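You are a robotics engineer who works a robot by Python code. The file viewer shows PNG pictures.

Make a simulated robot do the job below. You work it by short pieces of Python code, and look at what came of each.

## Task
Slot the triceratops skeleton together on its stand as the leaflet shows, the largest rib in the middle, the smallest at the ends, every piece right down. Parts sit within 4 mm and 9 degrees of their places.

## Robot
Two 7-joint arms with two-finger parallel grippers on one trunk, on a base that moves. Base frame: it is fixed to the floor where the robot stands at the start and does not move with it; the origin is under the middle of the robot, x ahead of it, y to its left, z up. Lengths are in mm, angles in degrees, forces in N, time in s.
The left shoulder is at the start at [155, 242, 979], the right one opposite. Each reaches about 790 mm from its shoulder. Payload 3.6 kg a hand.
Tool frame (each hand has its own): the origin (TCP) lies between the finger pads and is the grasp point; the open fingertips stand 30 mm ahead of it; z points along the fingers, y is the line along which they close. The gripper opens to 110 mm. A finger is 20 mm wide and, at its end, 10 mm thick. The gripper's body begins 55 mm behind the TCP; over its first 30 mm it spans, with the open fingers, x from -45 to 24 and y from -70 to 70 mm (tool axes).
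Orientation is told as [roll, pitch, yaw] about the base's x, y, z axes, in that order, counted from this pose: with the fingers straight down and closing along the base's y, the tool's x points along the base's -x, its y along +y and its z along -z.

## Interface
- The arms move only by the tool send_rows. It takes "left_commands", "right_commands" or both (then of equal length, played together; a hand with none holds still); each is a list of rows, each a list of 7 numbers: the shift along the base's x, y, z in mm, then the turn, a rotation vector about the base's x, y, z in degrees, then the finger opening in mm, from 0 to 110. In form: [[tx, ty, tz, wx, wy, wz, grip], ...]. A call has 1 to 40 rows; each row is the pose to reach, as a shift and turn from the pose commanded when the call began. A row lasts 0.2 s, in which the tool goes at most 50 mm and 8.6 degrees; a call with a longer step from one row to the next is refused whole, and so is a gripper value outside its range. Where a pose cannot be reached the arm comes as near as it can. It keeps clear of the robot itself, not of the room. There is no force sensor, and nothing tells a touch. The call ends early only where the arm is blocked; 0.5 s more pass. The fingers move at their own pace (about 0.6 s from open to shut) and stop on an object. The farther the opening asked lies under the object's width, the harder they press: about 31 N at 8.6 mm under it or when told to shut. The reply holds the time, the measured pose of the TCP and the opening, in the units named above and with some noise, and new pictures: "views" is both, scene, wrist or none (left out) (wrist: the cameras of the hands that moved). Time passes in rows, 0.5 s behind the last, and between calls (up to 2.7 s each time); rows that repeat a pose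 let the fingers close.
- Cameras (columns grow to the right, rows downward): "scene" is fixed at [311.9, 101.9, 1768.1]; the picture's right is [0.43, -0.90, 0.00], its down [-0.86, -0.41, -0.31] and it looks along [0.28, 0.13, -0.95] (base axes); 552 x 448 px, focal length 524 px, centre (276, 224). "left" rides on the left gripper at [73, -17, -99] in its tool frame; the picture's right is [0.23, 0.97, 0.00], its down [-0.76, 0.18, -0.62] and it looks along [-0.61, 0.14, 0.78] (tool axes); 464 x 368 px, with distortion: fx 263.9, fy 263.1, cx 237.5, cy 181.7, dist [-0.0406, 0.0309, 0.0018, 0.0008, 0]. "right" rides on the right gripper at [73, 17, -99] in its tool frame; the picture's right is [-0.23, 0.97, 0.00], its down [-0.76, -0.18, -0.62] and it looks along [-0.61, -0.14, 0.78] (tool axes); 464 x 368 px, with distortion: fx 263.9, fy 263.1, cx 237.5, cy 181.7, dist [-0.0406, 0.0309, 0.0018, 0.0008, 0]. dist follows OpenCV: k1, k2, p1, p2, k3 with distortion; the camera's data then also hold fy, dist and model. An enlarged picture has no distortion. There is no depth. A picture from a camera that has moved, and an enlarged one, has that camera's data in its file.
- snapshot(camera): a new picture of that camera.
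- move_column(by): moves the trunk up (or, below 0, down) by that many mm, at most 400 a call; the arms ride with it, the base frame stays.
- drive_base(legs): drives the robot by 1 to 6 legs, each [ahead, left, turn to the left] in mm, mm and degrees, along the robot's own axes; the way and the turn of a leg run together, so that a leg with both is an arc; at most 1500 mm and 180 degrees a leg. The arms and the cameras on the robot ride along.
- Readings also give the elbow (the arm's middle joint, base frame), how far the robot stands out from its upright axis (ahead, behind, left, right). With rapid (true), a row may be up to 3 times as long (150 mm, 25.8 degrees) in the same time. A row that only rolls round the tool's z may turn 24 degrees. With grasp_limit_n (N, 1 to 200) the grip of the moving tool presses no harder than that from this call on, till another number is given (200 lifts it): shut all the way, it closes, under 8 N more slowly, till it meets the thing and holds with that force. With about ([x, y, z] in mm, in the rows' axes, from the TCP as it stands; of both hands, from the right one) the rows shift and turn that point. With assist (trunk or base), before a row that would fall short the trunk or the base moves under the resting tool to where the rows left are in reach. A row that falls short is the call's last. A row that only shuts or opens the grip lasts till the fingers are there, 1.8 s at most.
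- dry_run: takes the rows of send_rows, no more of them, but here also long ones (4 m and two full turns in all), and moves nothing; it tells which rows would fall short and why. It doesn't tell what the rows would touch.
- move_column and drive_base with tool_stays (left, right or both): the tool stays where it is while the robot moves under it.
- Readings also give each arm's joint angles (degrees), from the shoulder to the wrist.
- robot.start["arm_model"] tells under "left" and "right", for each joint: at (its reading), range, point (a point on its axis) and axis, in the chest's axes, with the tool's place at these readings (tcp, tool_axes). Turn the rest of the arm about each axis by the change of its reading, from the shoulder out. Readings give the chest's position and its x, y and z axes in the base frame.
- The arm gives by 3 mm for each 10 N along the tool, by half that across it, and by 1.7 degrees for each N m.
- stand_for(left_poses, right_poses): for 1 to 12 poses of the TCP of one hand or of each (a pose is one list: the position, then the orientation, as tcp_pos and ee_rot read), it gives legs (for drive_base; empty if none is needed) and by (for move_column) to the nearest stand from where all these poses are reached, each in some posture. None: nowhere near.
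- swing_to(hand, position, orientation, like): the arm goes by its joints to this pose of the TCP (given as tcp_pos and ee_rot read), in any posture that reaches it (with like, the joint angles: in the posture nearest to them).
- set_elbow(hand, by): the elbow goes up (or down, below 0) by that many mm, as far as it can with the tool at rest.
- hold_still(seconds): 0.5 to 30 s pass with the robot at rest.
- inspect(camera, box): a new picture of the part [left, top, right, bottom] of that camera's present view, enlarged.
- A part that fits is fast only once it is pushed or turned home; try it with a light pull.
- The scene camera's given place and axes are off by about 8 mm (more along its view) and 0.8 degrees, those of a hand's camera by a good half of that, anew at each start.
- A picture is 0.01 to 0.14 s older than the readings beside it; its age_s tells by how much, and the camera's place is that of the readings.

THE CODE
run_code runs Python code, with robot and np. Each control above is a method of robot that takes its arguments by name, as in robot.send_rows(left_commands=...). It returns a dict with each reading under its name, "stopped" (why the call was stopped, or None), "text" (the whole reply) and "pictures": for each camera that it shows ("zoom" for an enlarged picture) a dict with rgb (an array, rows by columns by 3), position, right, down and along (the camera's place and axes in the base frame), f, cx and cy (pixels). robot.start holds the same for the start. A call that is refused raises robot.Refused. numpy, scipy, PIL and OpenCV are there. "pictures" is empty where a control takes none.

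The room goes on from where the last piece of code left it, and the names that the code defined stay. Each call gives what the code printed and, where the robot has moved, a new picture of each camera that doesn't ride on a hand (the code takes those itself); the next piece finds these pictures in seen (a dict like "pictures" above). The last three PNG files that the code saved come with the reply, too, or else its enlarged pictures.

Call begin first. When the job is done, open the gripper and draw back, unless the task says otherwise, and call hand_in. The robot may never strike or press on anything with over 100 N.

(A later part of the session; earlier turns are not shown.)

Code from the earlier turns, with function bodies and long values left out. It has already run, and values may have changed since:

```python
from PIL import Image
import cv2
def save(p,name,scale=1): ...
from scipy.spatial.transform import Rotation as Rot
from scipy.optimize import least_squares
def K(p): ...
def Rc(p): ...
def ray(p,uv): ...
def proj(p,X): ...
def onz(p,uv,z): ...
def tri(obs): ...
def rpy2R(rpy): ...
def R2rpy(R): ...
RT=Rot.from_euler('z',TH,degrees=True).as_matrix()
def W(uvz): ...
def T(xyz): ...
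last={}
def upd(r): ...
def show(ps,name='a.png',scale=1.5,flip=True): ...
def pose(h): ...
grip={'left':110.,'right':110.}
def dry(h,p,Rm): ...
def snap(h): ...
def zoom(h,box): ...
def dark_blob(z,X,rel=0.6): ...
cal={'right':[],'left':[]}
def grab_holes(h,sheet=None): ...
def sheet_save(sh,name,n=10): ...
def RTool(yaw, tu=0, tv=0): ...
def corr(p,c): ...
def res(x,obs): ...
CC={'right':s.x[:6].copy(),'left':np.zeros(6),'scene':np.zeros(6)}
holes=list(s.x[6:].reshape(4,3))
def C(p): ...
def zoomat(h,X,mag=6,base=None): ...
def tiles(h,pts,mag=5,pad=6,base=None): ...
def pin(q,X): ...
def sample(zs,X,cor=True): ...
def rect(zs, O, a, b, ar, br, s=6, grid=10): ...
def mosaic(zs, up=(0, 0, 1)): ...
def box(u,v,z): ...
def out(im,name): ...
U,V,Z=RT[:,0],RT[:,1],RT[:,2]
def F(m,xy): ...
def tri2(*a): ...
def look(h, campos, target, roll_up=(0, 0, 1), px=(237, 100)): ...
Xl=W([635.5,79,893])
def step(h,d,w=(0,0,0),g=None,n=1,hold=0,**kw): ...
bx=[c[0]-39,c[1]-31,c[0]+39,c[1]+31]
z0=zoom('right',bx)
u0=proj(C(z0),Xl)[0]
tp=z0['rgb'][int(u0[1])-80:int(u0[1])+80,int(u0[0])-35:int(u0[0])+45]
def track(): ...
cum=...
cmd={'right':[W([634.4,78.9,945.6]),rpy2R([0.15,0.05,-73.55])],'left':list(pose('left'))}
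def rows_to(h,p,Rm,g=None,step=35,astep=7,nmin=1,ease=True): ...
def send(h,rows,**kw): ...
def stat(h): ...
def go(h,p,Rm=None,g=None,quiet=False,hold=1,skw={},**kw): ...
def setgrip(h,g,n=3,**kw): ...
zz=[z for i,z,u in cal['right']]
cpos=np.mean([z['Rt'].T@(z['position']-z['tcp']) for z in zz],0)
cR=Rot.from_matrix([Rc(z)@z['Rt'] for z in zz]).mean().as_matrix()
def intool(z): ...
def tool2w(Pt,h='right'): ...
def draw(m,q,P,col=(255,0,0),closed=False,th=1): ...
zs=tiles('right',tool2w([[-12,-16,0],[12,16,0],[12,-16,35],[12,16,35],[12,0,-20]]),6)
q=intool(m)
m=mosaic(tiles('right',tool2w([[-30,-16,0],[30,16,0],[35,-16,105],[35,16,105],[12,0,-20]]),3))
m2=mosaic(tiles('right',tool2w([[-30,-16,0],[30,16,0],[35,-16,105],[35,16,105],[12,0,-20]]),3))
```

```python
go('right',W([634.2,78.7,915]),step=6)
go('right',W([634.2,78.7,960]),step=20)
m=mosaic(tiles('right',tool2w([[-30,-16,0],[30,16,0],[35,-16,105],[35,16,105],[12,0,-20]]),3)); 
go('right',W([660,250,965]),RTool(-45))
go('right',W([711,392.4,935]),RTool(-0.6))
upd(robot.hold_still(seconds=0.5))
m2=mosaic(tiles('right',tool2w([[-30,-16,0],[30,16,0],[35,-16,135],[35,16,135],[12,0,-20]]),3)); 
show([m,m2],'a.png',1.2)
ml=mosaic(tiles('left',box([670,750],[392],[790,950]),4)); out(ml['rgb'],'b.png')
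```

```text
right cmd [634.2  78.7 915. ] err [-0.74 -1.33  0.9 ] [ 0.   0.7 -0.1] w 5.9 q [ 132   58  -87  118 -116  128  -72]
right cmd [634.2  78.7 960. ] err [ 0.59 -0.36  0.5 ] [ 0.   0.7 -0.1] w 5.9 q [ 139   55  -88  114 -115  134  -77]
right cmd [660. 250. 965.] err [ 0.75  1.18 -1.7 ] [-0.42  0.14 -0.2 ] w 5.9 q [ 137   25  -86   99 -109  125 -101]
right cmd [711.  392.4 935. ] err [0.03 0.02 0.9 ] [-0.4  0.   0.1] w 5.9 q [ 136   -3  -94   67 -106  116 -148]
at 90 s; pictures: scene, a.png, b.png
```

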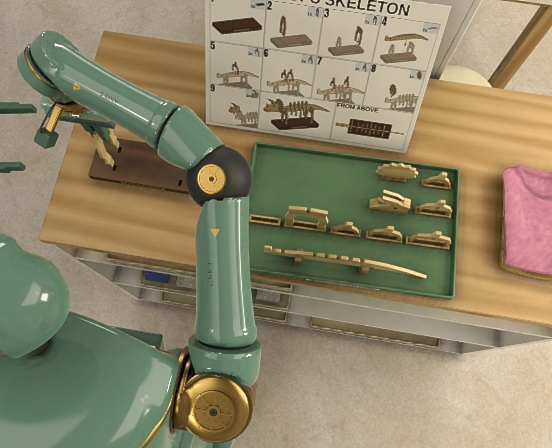

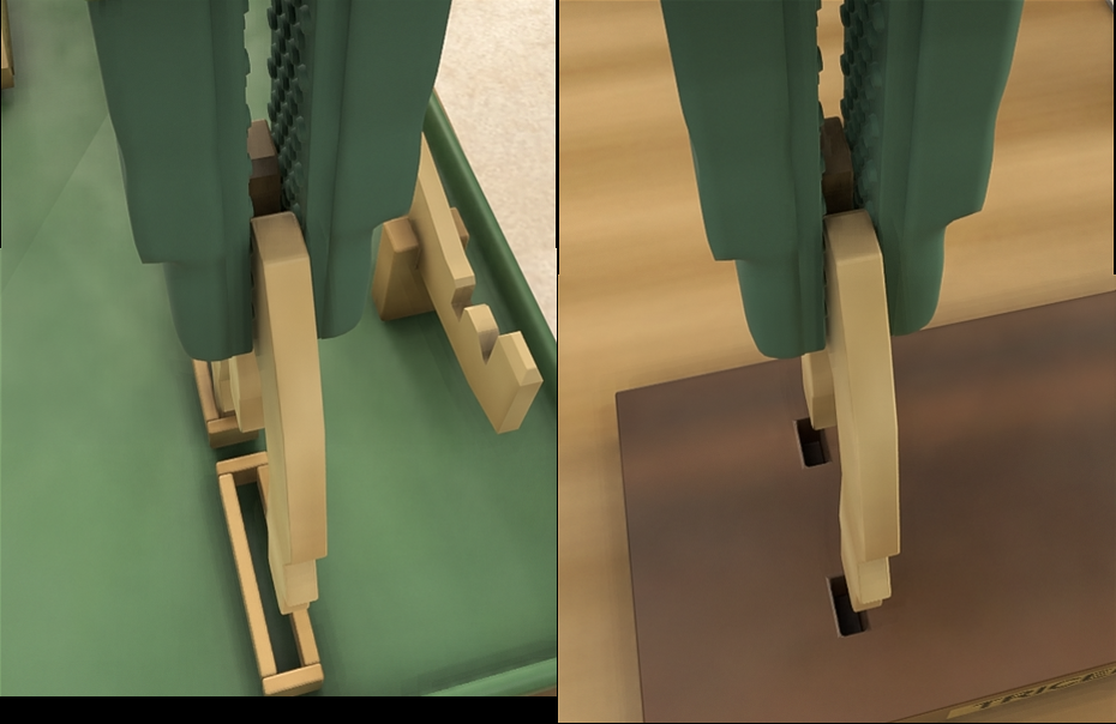

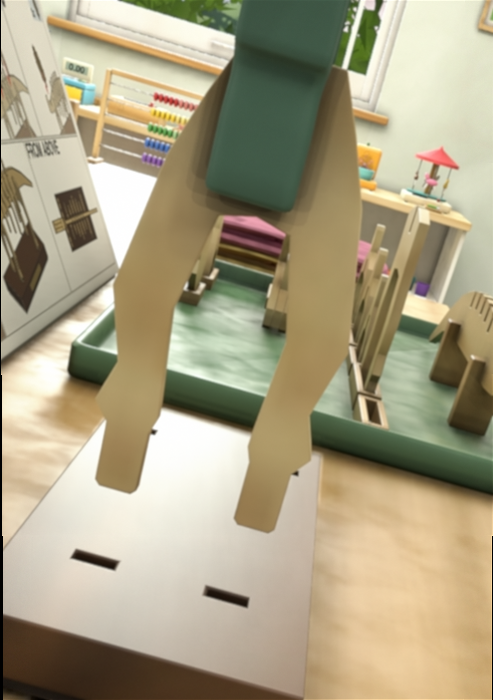

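```python
SO=W([711.0,392.4,804.0]); RS=RT@Rot.from_euler('z',-0.6,degrees=True).as_matrix()
def Sw(P): return np.array(P,float)@RS.T+SO
def Sl(X): return (np.array(X,float)-SO)@RS
HM=np.array([[-20,0,0],[20,0,0],[-30,-136.2,0],[30,-136.2,0.]])
print(Sl(holes))
def blob2(z,X,amin=8,amax=160,rel=0.6,R=14):
    g=z['rgb'].astype(float)[...,0]; q=C(z)
    c=proj(q,X)[0]; s=z['f']/np.linalg.norm(X-q['position'])
    yy,xx=np.mgrid[:g.shape[0],:g.shape[1]]
    near=np.hypot(xx-c[0],yy-c[1])<R*s
    m=(g<rel*np.median(g[near])).astype(np.uint8)
    m=cv2.morphologyEx(m,cv2.MORPH_CLOSE,np.ones((3,3),np.uint8))
    cs,_=cv2.findContours(m,cv2.RETR_EXTERNAL,cv2.CHAIN_APPROX_NONE); best=None
    for k in cs:
        h=cv2.convexHull(k); M=cv2.moments(h); a=M['m00']/s/s
        if not amin<a<amax: continue
        u=np.array([M['m10']/M['m00']+.5,M['m01']/M['m00']+.5]); d=np.linalg.norm(u-c)/s
        if d<R and (best is None or d<best[0]): best=(d,u,a,h)
    return best
ob=[]
for i in (0,1):
    z=zoomat('left',Sw(HM[i]),6); b=blob2(z,Sw(HM[i])); print(b[:3]); ob.append((i,z,b[1]))
def regfit(ob,c0,sig=(4,4,4,.4,.4,.4)):
    def rs(x):
        o=[]
        for X,z,u in ob:
            X=Sw(HM[X]) if np.isscalar(X) else X
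            q=corr(z,x); o+=list((proj(q,X)[0]-u)/z['f']*np.linalg.norm(X-q['position'])/0.15)
        return np.r_[o,(x-c0)/np.array(sig)]
    s=least_squares(rs,c0); print('reg',s.x,'res',s.fun[:-6]*.15); return s.x
CC['left']=regfit(ob,np.zeros(6))
zl=tiles('left',box([670,750],[392],[790,950]),5)
im=rect(zl,Sw([0,3,0]),-RS[:,0],Z,(-45,45),(-10,135),7)
out(im,'a.png')
```

```text
[[ -19.94    0.19    0.16]
 [  19.97   -0.15    0.12]
 [ -29.81 -136.25   -0.63]
 [  29.97 -136.12   -0.3 ]]
(np.float64(7.351522086308437), array([228.17, 151.62]), np.float64(41.778373305483385))
(np.float64(8.084608949728265), array([227.97, 147.6 ]), np.float64(42.74195950958197))
reg [ 0.43  5.13  4.35  0.31 -0.09  0.38] res [-0.02 -0.08  0.02  0.08]
at 90 s; pictures: a.png
```

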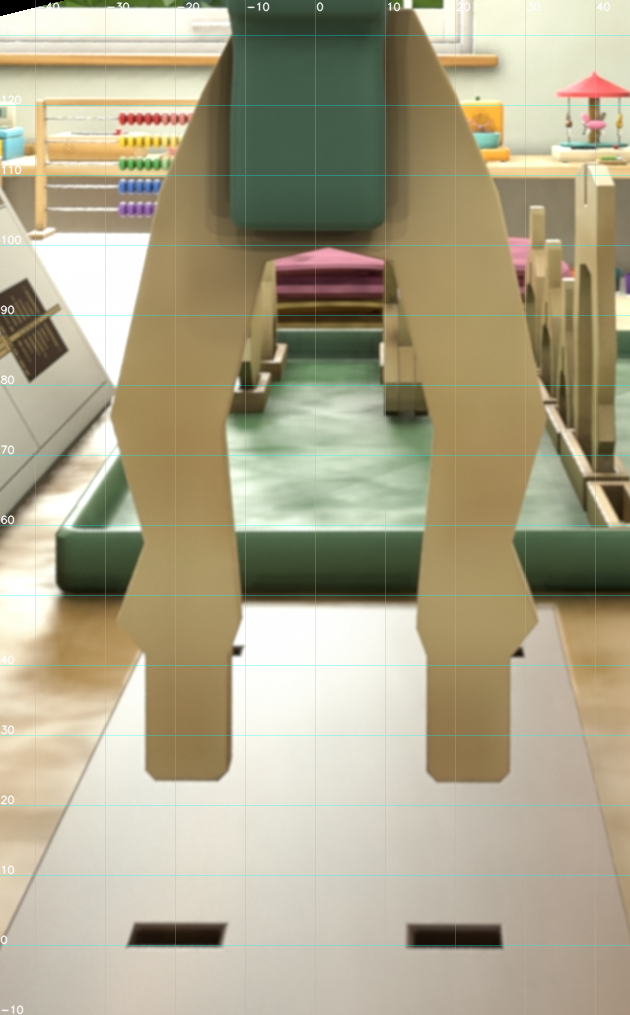

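```python
def rel(h,d,w=None,**kw):
    Rm=cmd[h][1] if w is None else Rot.from_rotvec(RS@np.array(w,float),degrees=True).as_matrix()@cmd[h][1]
    return go(h,cmd[h][0]+RS@np.array(d,float),Rm,**kw)
rel('right',[1.8,0,-18.5],step=8)
def legview(v0,hw):
    zl=tiles('left',Sw([[a,v0,c] for a in(-hw-12,hw+12) for c in(-8,35)]),6)
    a=rect(zl,Sw([0,v0+3,0]),-RS[:,0],Z,(-hw-12,hw+12),(-8,30),12,grid=2 if 0 else 5); out(a,'a.png')
    zs=[zoomat('right',Sw([s_*hw,v0,3]),6) for s_ in(-1,1)]
    show(zs,'b.png',1.5); return zs
zs=legview(0,20)
```

```text
right cmd [712.8  392.38 916.5 ] err [-0.27  0.53  0.3 ] [-0.4 -0.1 -0. ] w 5.9 q [ 134   -2  -94   69 -107  114 -146]
at 92 s; pictures: scene, a.png, b.png
```

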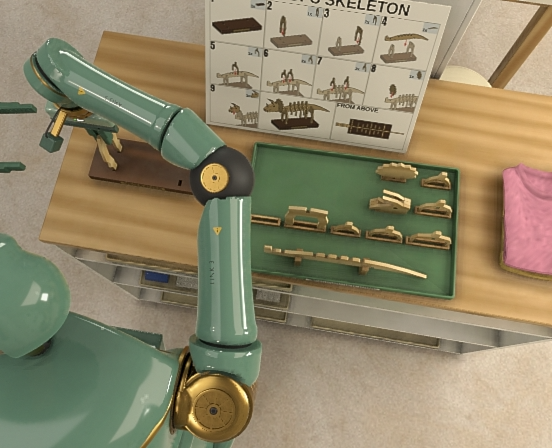

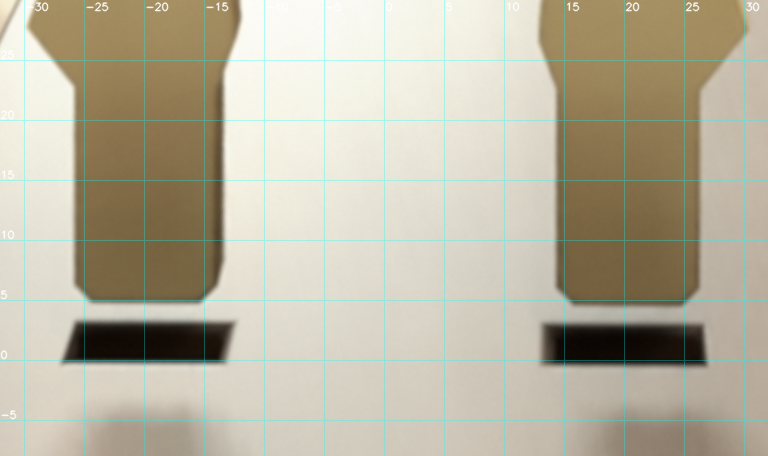

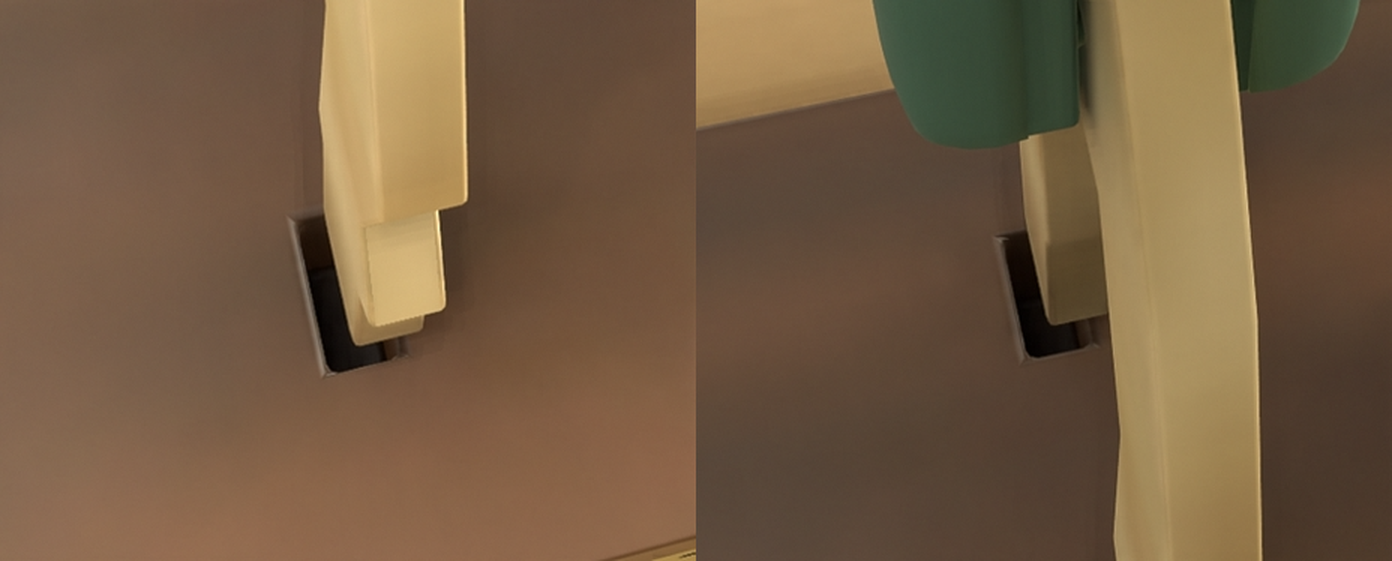

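```python
def pz(z,xy,h,sc=1.5,off=0):
    return Sl(onz(C(z),F(z,((xy[0]-off)/sc,xy[1]/sc)),804+h))
print('near tab',pz(zs[0],(355,345),6.2),pz(zs[0],(423,330),6.2))
print('near hole',pz(zs[0],(325,376),0),pz(zs[0],(409,357),0),pz(zs[0],(287,217),0))
print('far tab',pz(zs[1],(1049,325),6.2,off=696))
print('far hole',pz(zs[1],(1019,365),0,off=696),pz(zs[1],(1100,347),0,off=696),pz(zs[1],(993,236),0,off=696))
print(Sl(C(zs[0])['position']))
```

```text
near tab [-25.98   0.74   6.2 ] [-26.14  -5.04   6.2 ]
near hole [-26.37   3.37   0.  ] [-26.54  -3.92   0.  ] [-12.97   3.71   0.  ]
far tab [13.87  0.77  6.2 ]
far hole [13.26  3.94  0.  ] [13.25 -3.88  0.  ] [26.64  3.8   0.  ]
[-73.02  14.28 212.64]
at 92 s; pictures: none, as the robot has not moved
```

```python
rel('right',[0,1.25,-2.5],[0.4,0,0],step=8,hold=2)
zs=legview(0,20)
```

```text
right cmd [712.81 393.63 914.  ] err [-1.12  1.72 -0.8 ] [-0.21 -0.5  -0.  ] w 5.9 q [ 133   -2  -94   70 -107  113 -145]
at 92 s; pictures: scene, a.png, b.png
```

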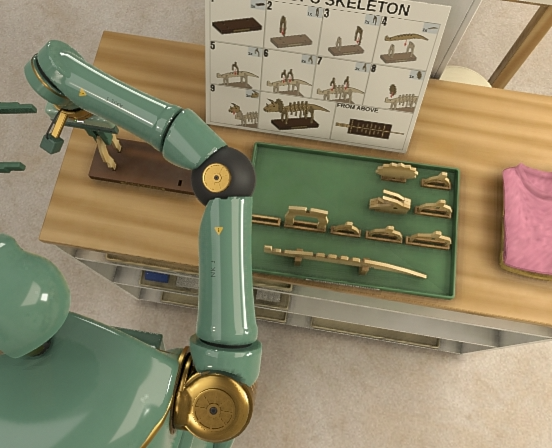

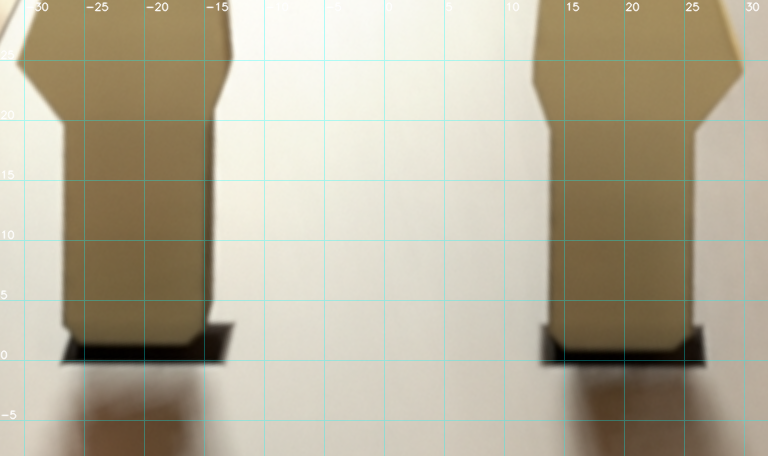

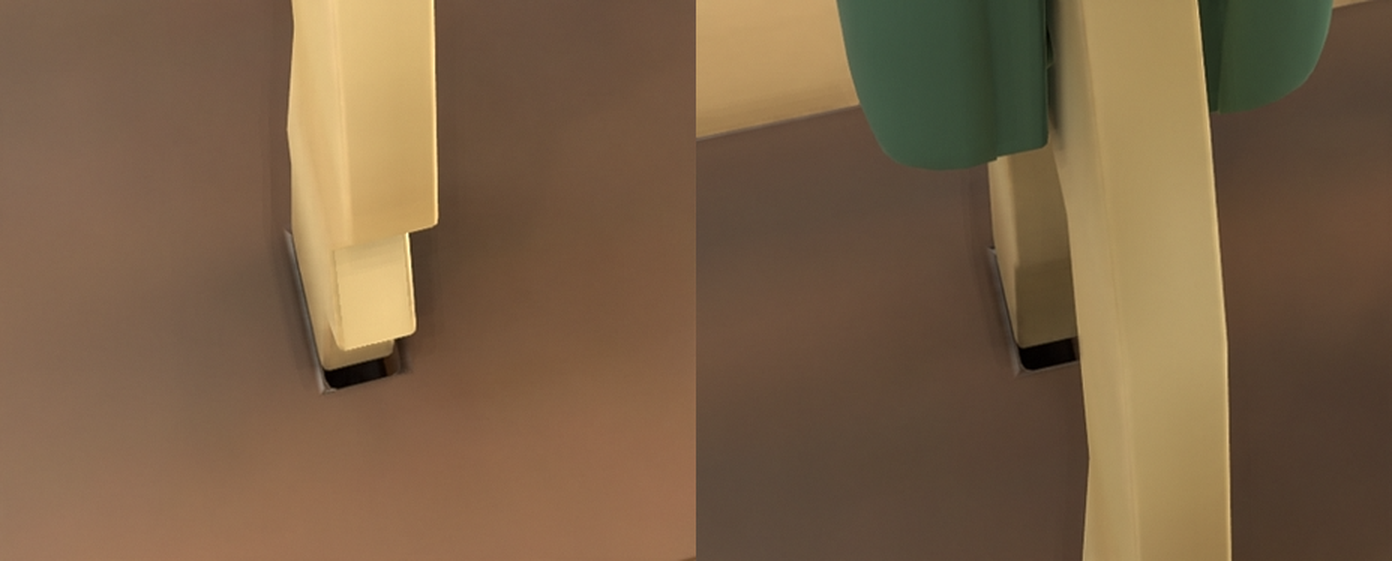

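```python
print('near tab',pz(zs[0],(328,369),2.6),pz(zs[0],(394,354),2.6))
print('near hole',pz(zs[0],(320,393),0),pz(zs[0],(404,375),0))
rel('right',[-0.4,-0.3,-6],step=2,hold=2)
zs=legview(0,20)
```

```text
near tab [-26.02   3.37   2.6 ] [-26.15  -2.16   2.6 ]
near hole [-27.05   4.29   0.  ] [-27.3   -2.77   0.  ]
right cmd [712.41 393.34 908.  ] err [ 0.66 -0.38  5.8 ] [-0.11 -0.5  -0.1 ] w 5.9 q [ 131   -2  -92   70 -110  114 -145]
at 94 s; pictures: scene, a.png, b.png
```

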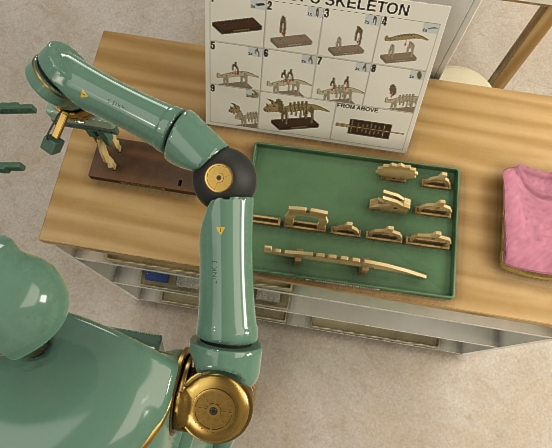

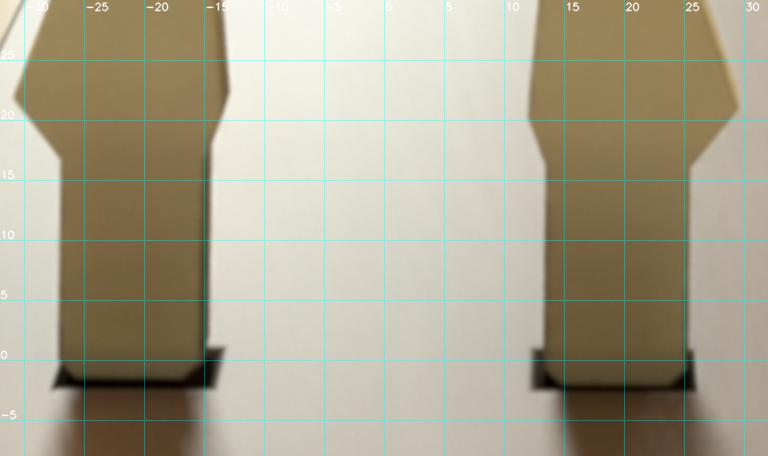

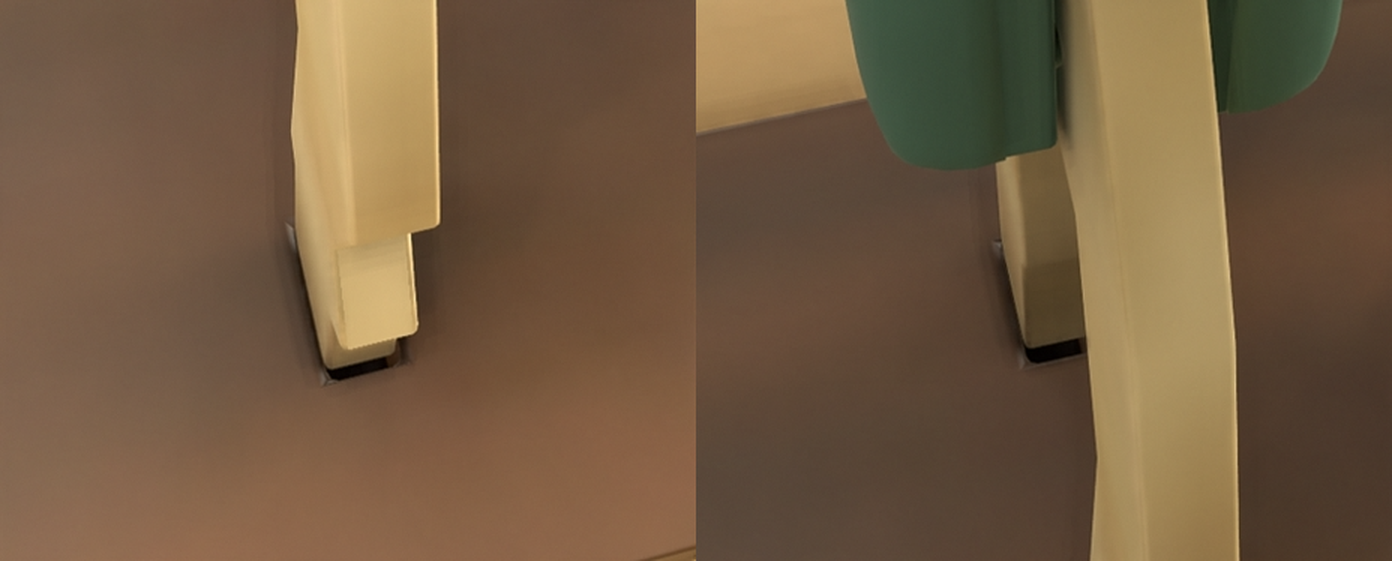

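```python
rel('right',[0,0,6],step=3,hold=1)
rel('right',[-0.4,-0.8,-1],step=3,hold=2)
zs=legview(0,20)
```

```text
right cmd [712.41 393.34 914.  ] err [-1.04  1.27 -0.9 ] [-0.21 -0.5  -0.  ] w 5.9 q [ 132   -2  -92   70 -110  115 -145]
right cmd [712.   392.54 913.  ] err [0.87 0.79 0.4 ] [-0.21 -0.5  -0.  ] w 5.9 q [ 132   -2  -92   70 -110  115 -145]
at 96 s; pictures: scene, a.png, b.png
```

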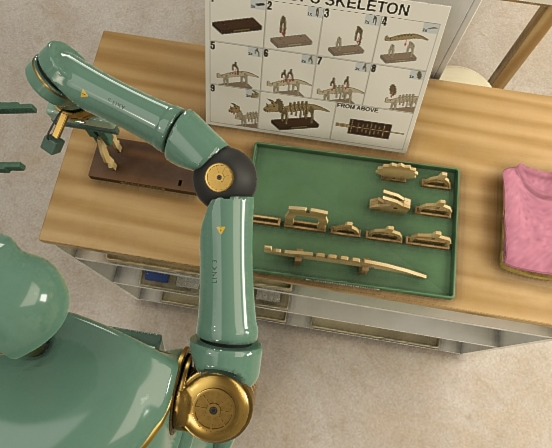

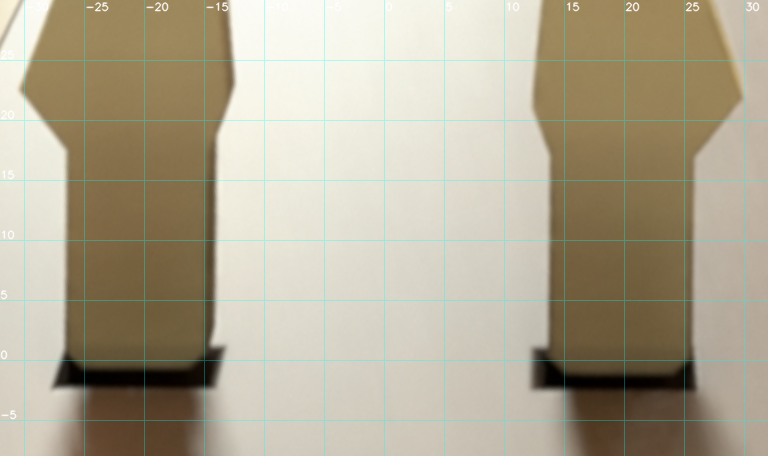

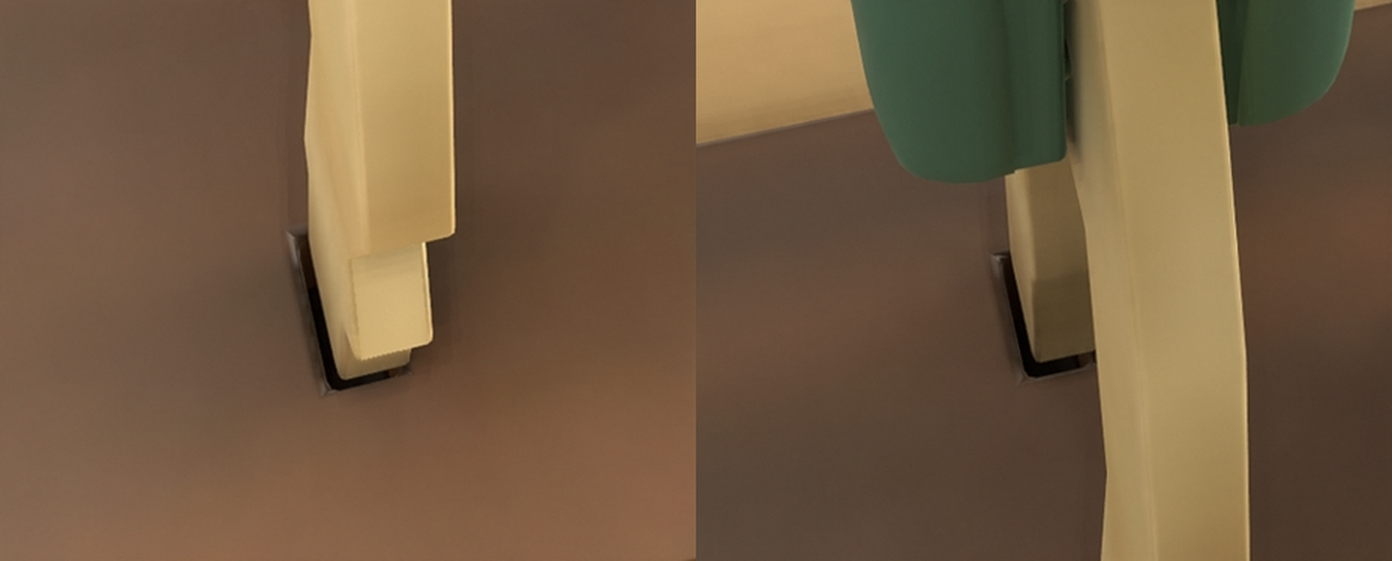

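```python
print('near tab',pz(zs[0],(341,380),2.0),pz(zs[0],(410,364),2.0))
print('near hole',pz(zs[0],(324,395),0),pz(zs[0],(408,377),0))
rel('right',[0.4,0.35,-3],step=1.5,hold=2)
zs=legview(0,20)
```

```text
near tab [-27.13   2.45   2.  ] [-27.24  -3.34   2.  ]
near hole [-27.46   3.96   0.  ] [-27.71  -3.1    0.  ]
right cmd [712.41 392.89 910.  ] err [0.96 0.72 2.9 ] [-0.2 -0.1 -0. ] w 5.9 q [ 131   -2  -92   70 -109  115 -146]
at 98 s; pictures: scene, a.png, b.png
```

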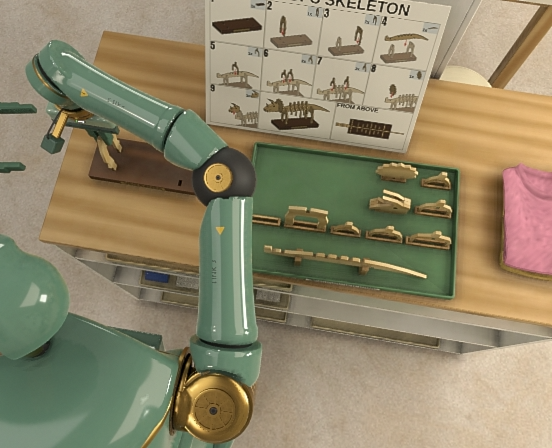

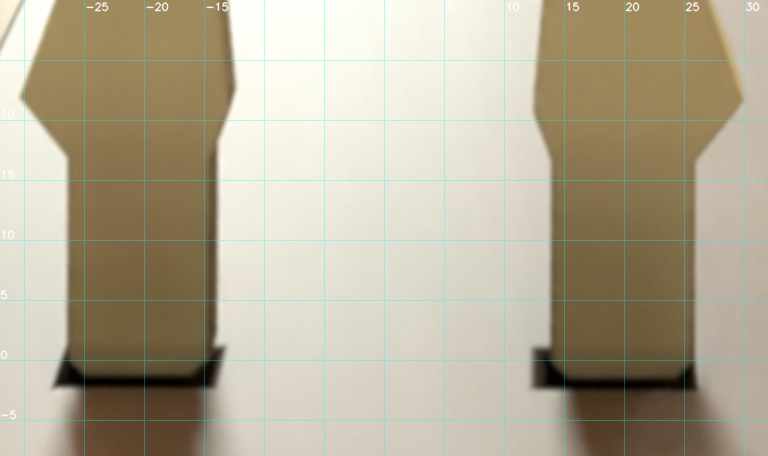

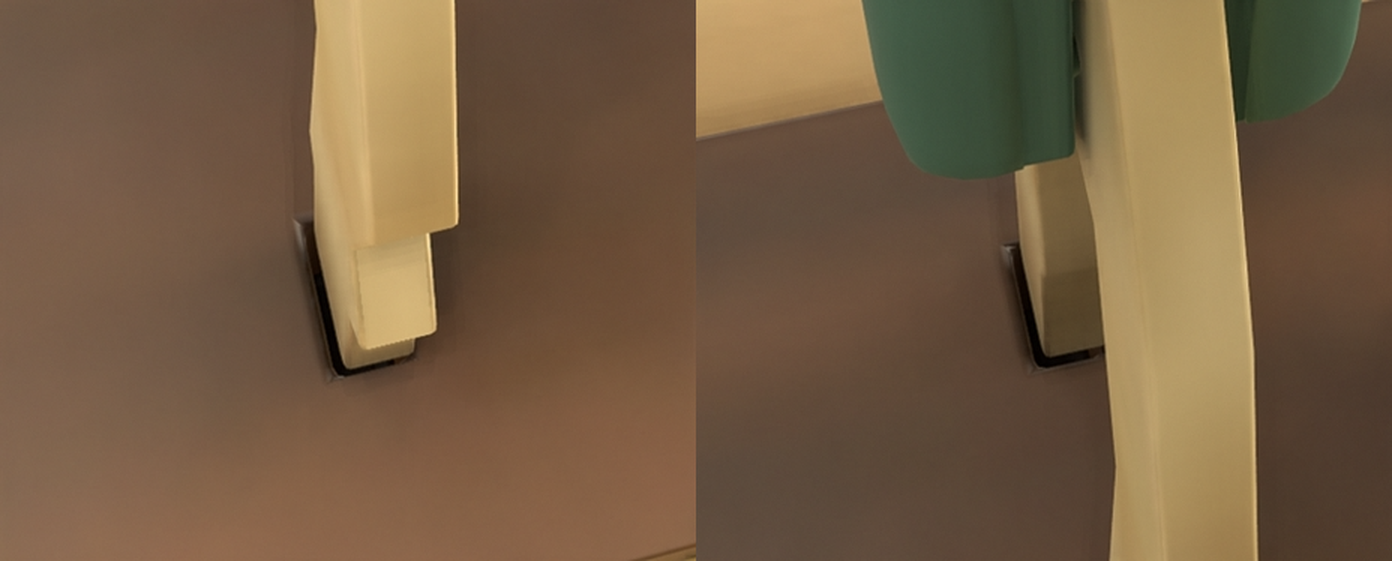

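```python
def zerr(h='right'): return pose(h)[0][2]-cmd[h][0][2]
for k in range(4):
    rel('right',[0.2,0.7,0],hold=1)
    if zerr()<1.0: break
zs=legview(0,20)
```

```text
right cmd [712.61 393.58 910.  ] err [0.75 0.02 2.9 ] [-0.2 -0.1 -0. ] w 5.9 q [ 132   -2  -92   70 -109  115 -146]
right cmd [712.82 394.28 910.  ] err [0.54 0.36 3.6 ] [-0.5  -0.19 -0.  ] w 5.9 q [ 132   -2  -92   69 -109  115 -146]
right cmd [713.03 394.98 910.  ] err [ 0.36 -0.24  3.6 ] [-0.5  -0.19 -0.  ] w 5.9 q [ 132   -2  -92   69 -109  115 -146]
right cmd [713.23 395.68 910.  ] err [ 0.2  -0.43  0.9 ] [-0.6  -0.09 -0.  ] w 5.9 q [ 131   -2  -93   69 -109  115 -146]
at 100 s; pictures: scene, a.png, b.png
```

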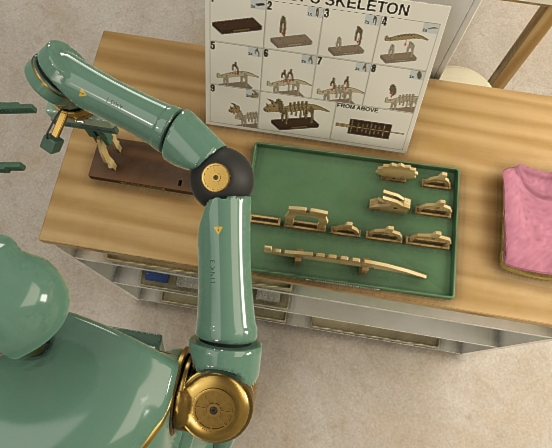

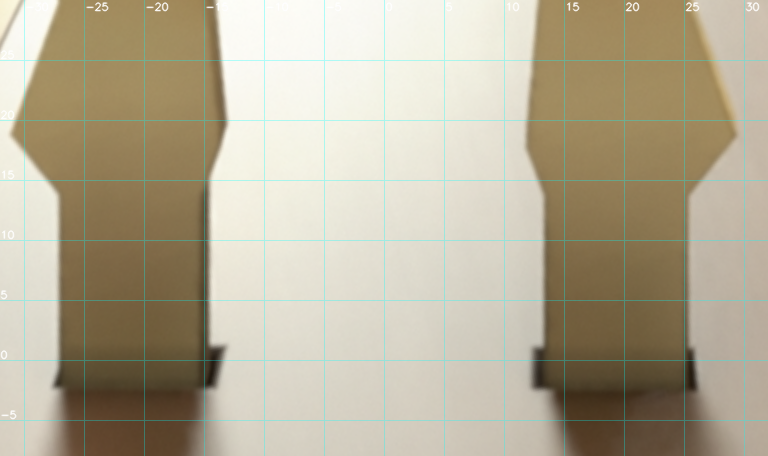

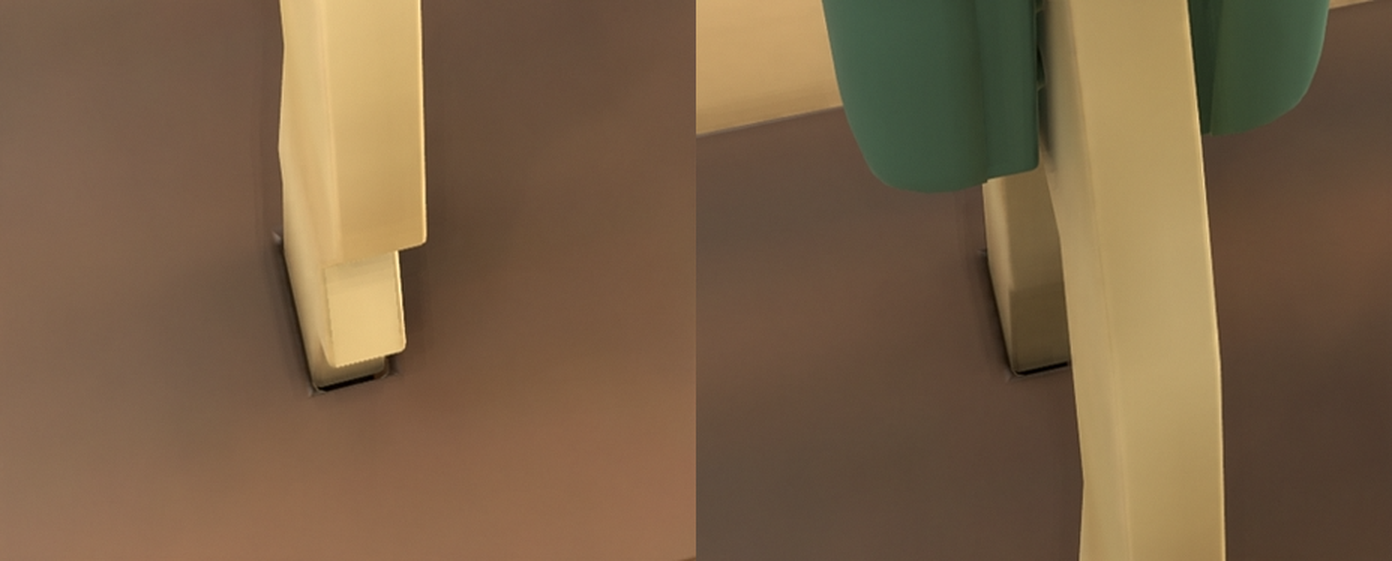

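```python
rel('right',[-0.7,-2.2,-2],step=1.5)
for k in range(7):
    rel('right',[0,0,-2.5],step=1.5)
    if zerr()>3.5: break
zs=legview(0,20)
```

```text
right cmd [712.51 393.48 908.  ] err [ 0.05  0.57 -0.7 ] [-0.2 -0.3 -0. ] w 5.9 q [ 131   -2  -92   70 -110  114 -145]
right cmd [712.51 393.48 905.5 ] err [ 0.29 -0.03  0.1 ] [-0.2 -0.3 -0. ] w 5.9 q [ 131   -2  -92   70 -110  114 -145]
right cmd [712.51 393.48 903.  ] err [-0.26  0.24 -0.3 ] [-0.2 -0.4 -0. ] w 5.9 q [ 130   -2  -92   71 -110  114 -144]
right cmd [712.51 393.48 900.5 ] err [-0.4  -0.24  0.9 ] [-0.2 -0.3 -0. ] w 5.9 q [ 130   -2  -92   71 -110  113 -144]
right cmd [712.51 393.48 898.  ] err [-0.31  0.05  1.4 ] [-0.2 -0.4 -0. ] w 5.9 q [ 130   -2  -92   71 -110  113 -144]
right cmd [712.51 393.48 895.5 ] err [-0.67  0.26  1.6 ] [-0.2 -0.4 -0. ] w 5.9 q [ 130   -2  -93   71 -110  113 -144]
right cmd [712.51 393.48 893.  ] err [-0.89  0.22  4.  ] [-0.2 -0.4 -0. ] w 5.9 q [ 130   -2  -93   71 -110  113 -144]
at 108 s; pictures: scene, a.png, b.png
```

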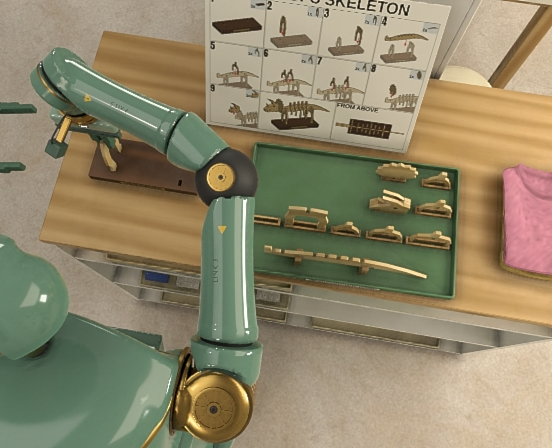

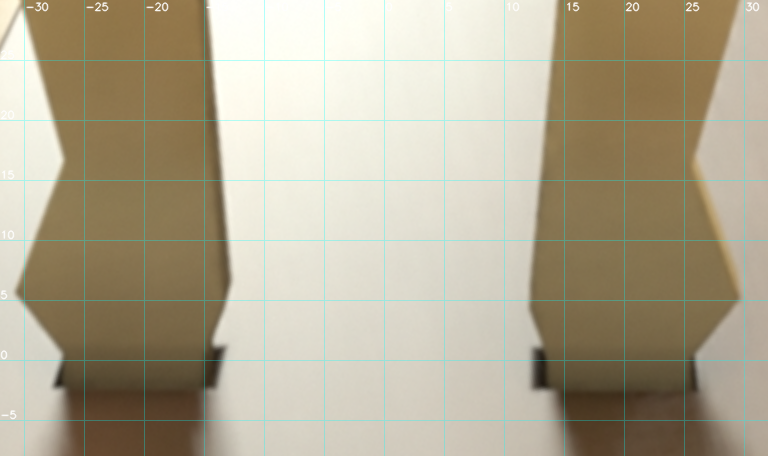

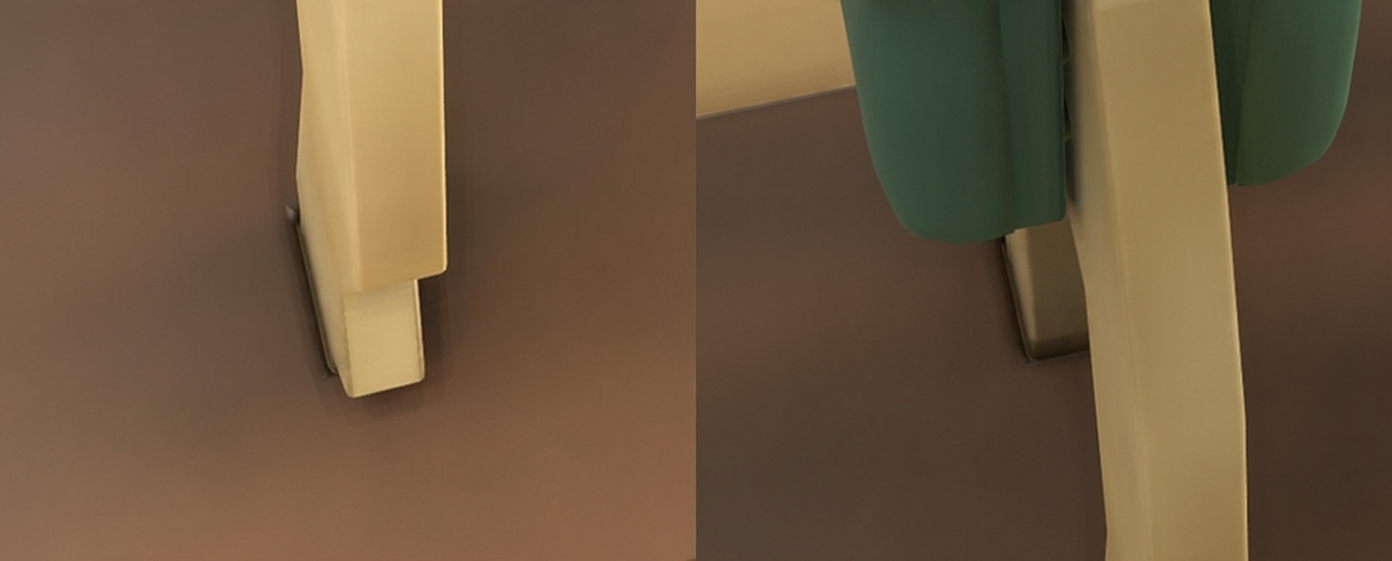

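```python
for k in range(2):
    rel('right',[0,0,-2.5],step=1.5,hold=2)
zs=legview(0,20)
i,z,u=cal['right'][8]
O=onz(C(z),u,804); print(Sl(C(z)['position']))
# hole floor: far wall foot seen at +2 mm in the z=0 plane
cp=C(z)['position']; P=O+U*2.1; far=O+U*6.3; t=((far-cp)@U)/((P-cp)@U); print('floor depth',(cp+(P-cp)*t)[2]-804)
```

```text
right cmd [712.51 393.48 890.5 ] err [-1.14  0.08  6.5 ] [-0.1 -0.4 -0.1] w 5.9 q [ 130   -2  -93   71 -110  113 -144]
right cmd [712.51 393.48 888.  ] err [-1.01  0.15  9.  ] [-0.1 -0.3 -0.1] w 5.9 q [ 130   -2  -93   71 -110  113 -144]
[-38.1   -7.08 225.34]
floor depth -15.643990524901483
at 111 s; pictures: scene, a.png, b.png
```

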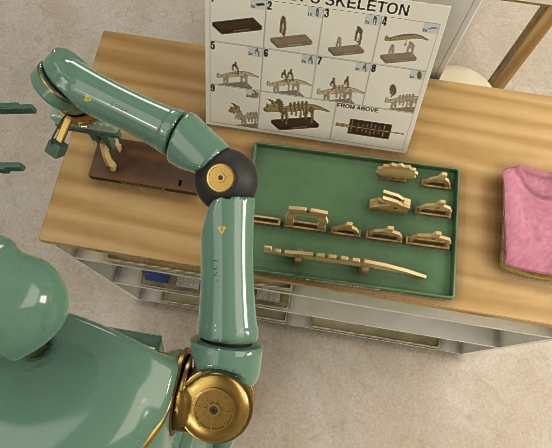

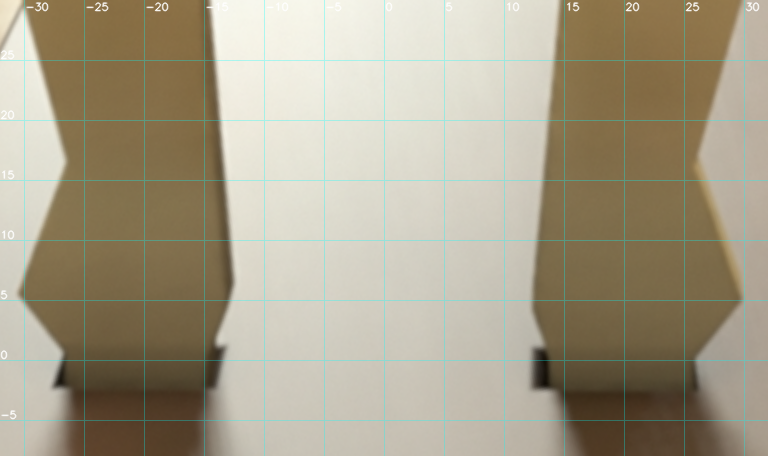

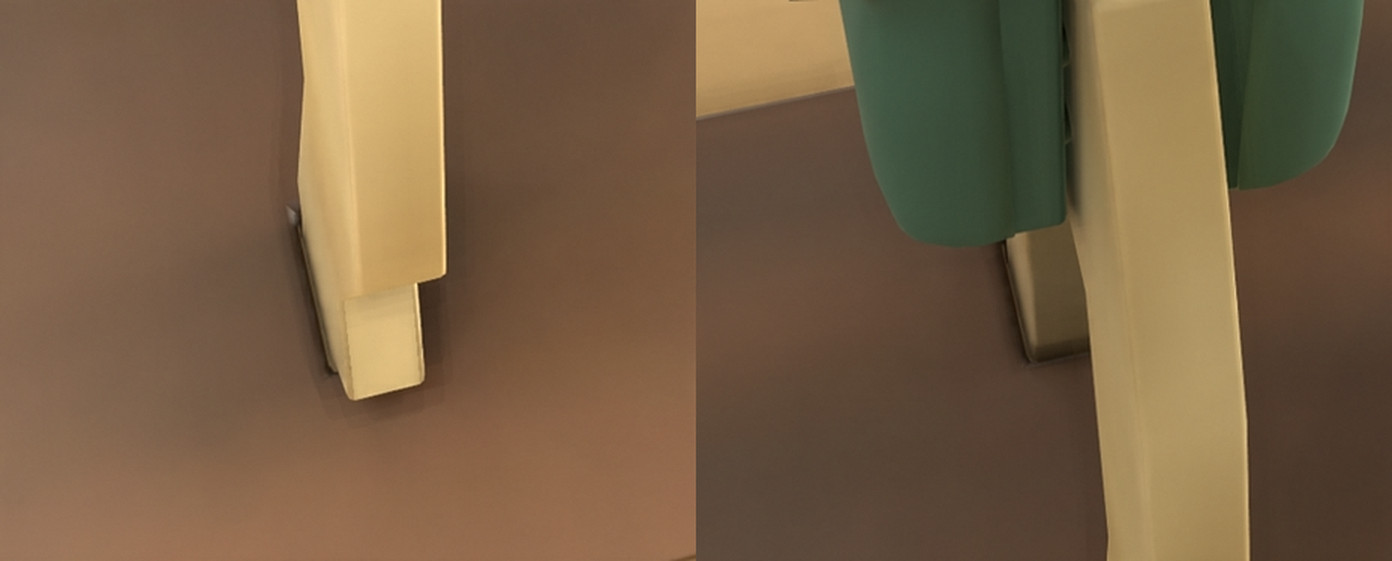

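```python
rel('right',[0,0,8.5],step=3)
setgrip('right',26)
rel('right',[0,0,55],step=20)
upd(robot.hold_still(seconds=0.5))
mfl=mosaic(tiles('right',Sw([[a,b,c] for a in(-35,35) for b in(-15,15) for c in(0,100)]),4))
go('right',W([660,200,965]),RTool(-45))
go('right',W([634.5,-0.7,945]),RTool(-90))
upd(robot.hold_still(seconds=0.5))
m=mosaic(tiles('right',box([620,650],[-42,42],[790,900]),4)); print(mfl['rgb'].shape,m['rgb'].shape)
show([mfl,m],'a.png',1)
```

```text
right cmd [712.51 393.48 896.5 ] err [-0.8  0.5  0.5] [-0.2 -0.3 -0. ] w 5.9 q [ 130   -2  -93   71 -110  113 -144]
right cmd [712.51 393.48 896.5 ] err [ 0.34  0.48 -1.  ] [-0.2 -0.4 -0. ] w 25.7 q [ 130   -2  -93   71 -110  113 -143]
right cmd [712.51 393.48 951.5 ] err [-1.06 -0.36 -1.2 ] [-0.2 -0.4 -0. ] w 25.7 q [ 136   -3  -93   66 -107  118 -150]
right cmd [660. 200. 965.] err [-0.4  -0.94 -0.6 ] [-0.21  0.21 -0.2 ] w 25.7 q [ 137   34  -88  104 -109  125 -106]
right cmd [634.5  -0.7 945. ] err [ 1.37  1.01 -2.4 ] [-0.1  0.3  0.1] w 25.7 q [ 142   67  -96  113 -120  134  -92]
(635, 465, 3) (716, 465, 3)
at 120 s; pictures: scene, a.png
```

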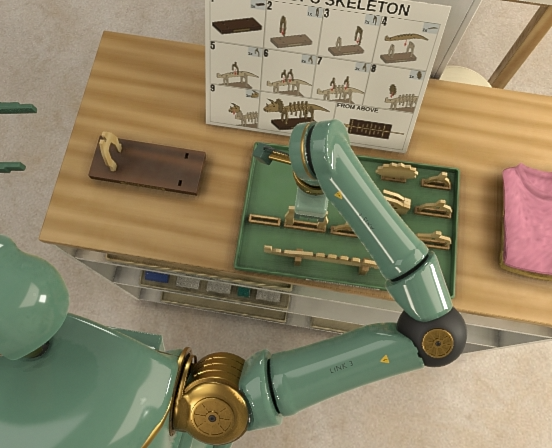

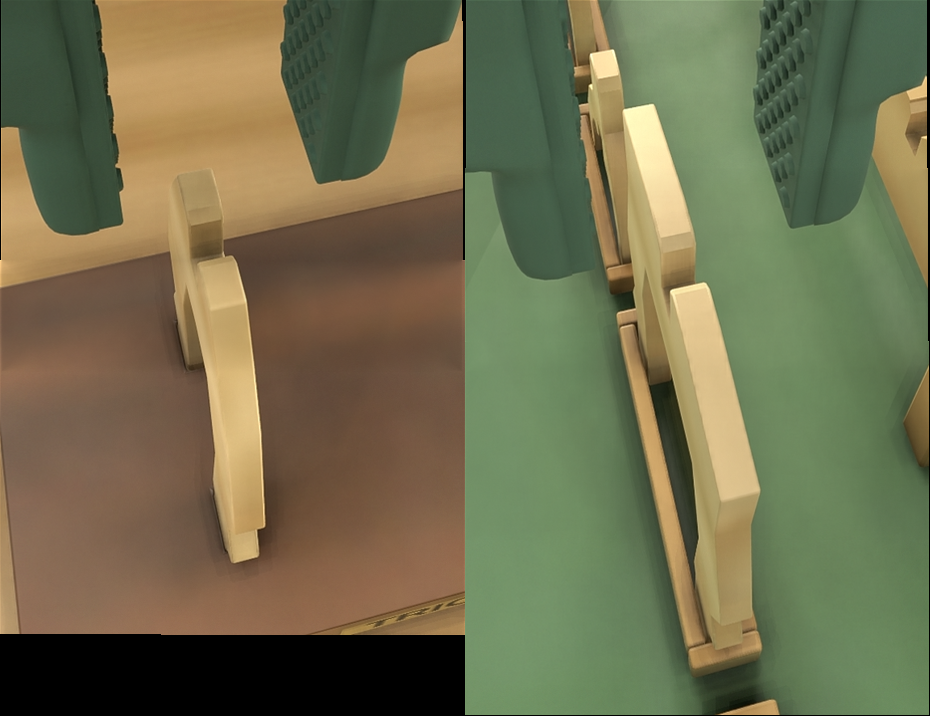

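```python
def pT(m,xy,z,off=0,sc=1): return T(onz(C(m),F(m,((xy[0]-off)/sc,xy[1]/sc)),z))
print('cam-tcp',T(C(m)['position'])-T(cmd['right'][0]), T(cmd['right'][1]@intool(m)['position']))
for xy,z in [((670,289),893.5),((707,283),893.5),((659,237),893.5),((691,232),893.5),((623,110),888.5),((653,104),888.5),((720,503),888.5),((760,491),888.5)]:
    print(pT(m,xy,z,465))
print('front leg top',[Sl(W(pT(mfl,xy,898))) for xy in [(177,175),(211,170),(211,310),(247,303)]])
```

```text
cam-tcp [15.91 75.81 97.64] [ 14.61  74.   100.03]
[636.62   4.06 893.5 ]
[630.79   4.36 893.5 ]
[636.41  -5.17 893.5 ]
[631.2   -4.91 893.5 ]
[636.95 -34.56 888.5 ]
[631.39 -34.67 888.5 ]
[636.26  35.21 888.5 ]
[630.34  34.91 888.5 ]
front leg top [array([12.  ,  3.17, 94.  ]), array([11.62, -2.49, 94.  ]), array([-11.9,   2.9,  94. ]), array([-12.08,  -2.66,  94.  ])]
at 120 s; pictures: none, as the robot has not moved
```

```python
go('right',W([633.6,-0.8,912]),step=15)
go('right',W([633.6,-0.8,895]),step=10)
heldbox=lambda L=105,w=35: tool2w([[-w,-16,0],[w,16,0],[w,-16,L],[w,16,L],[12,0,-20]])
m=mosaic(tiles('right',heldbox(105,42),3)); 
setgrip('right',0,n=5)
m2=mosaic(tiles('right',heldbox(105,42),3)); 
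go('right',W([633.6,-0.8,917]),step=6)
go('right',W([633.6,-0.8,965]),step=20)
m3=mosaic(tiles('right',heldbox(105,42),3)); 
show([m,m2,m3],'a.png',1)
```

```text
right cmd [633.6  -0.8 912. ] err [-0.41  0.87 -1.4 ] [-0.1  0.3  0.2] w 25.7 q [ 137   69  -95  116 -120  128  -88]
right cmd [633.6  -0.8 895. ] err [ 0.79 -0.01  0.5 ] [-0.1  0.3  0.2] w 25.7 q [ 135   70  -95  118 -120  126  -86]
right cmd [633.6  -0.8 895. ] err [ 0.74 -0.2   0.8 ] [-0.1  0.2  0.2] w 5.4 q [ 135   70  -95  118 -120  126  -86]
right cmd [633.6  -0.8 917. ] err [-1.17  0.05 -0.7 ] [-0.1  0.3  0.2] w 5.4 q [ 138   69  -95  116 -120  130  -88]
right cmd [633.6  -0.8 965. ] err [-0.28 -0.11 -0.5 ] [-0.1  0.3  0.2] w 5.4 q [ 145   66  -95  111 -121  138  -95]
at 127 s; pictures: scene, a.png
```

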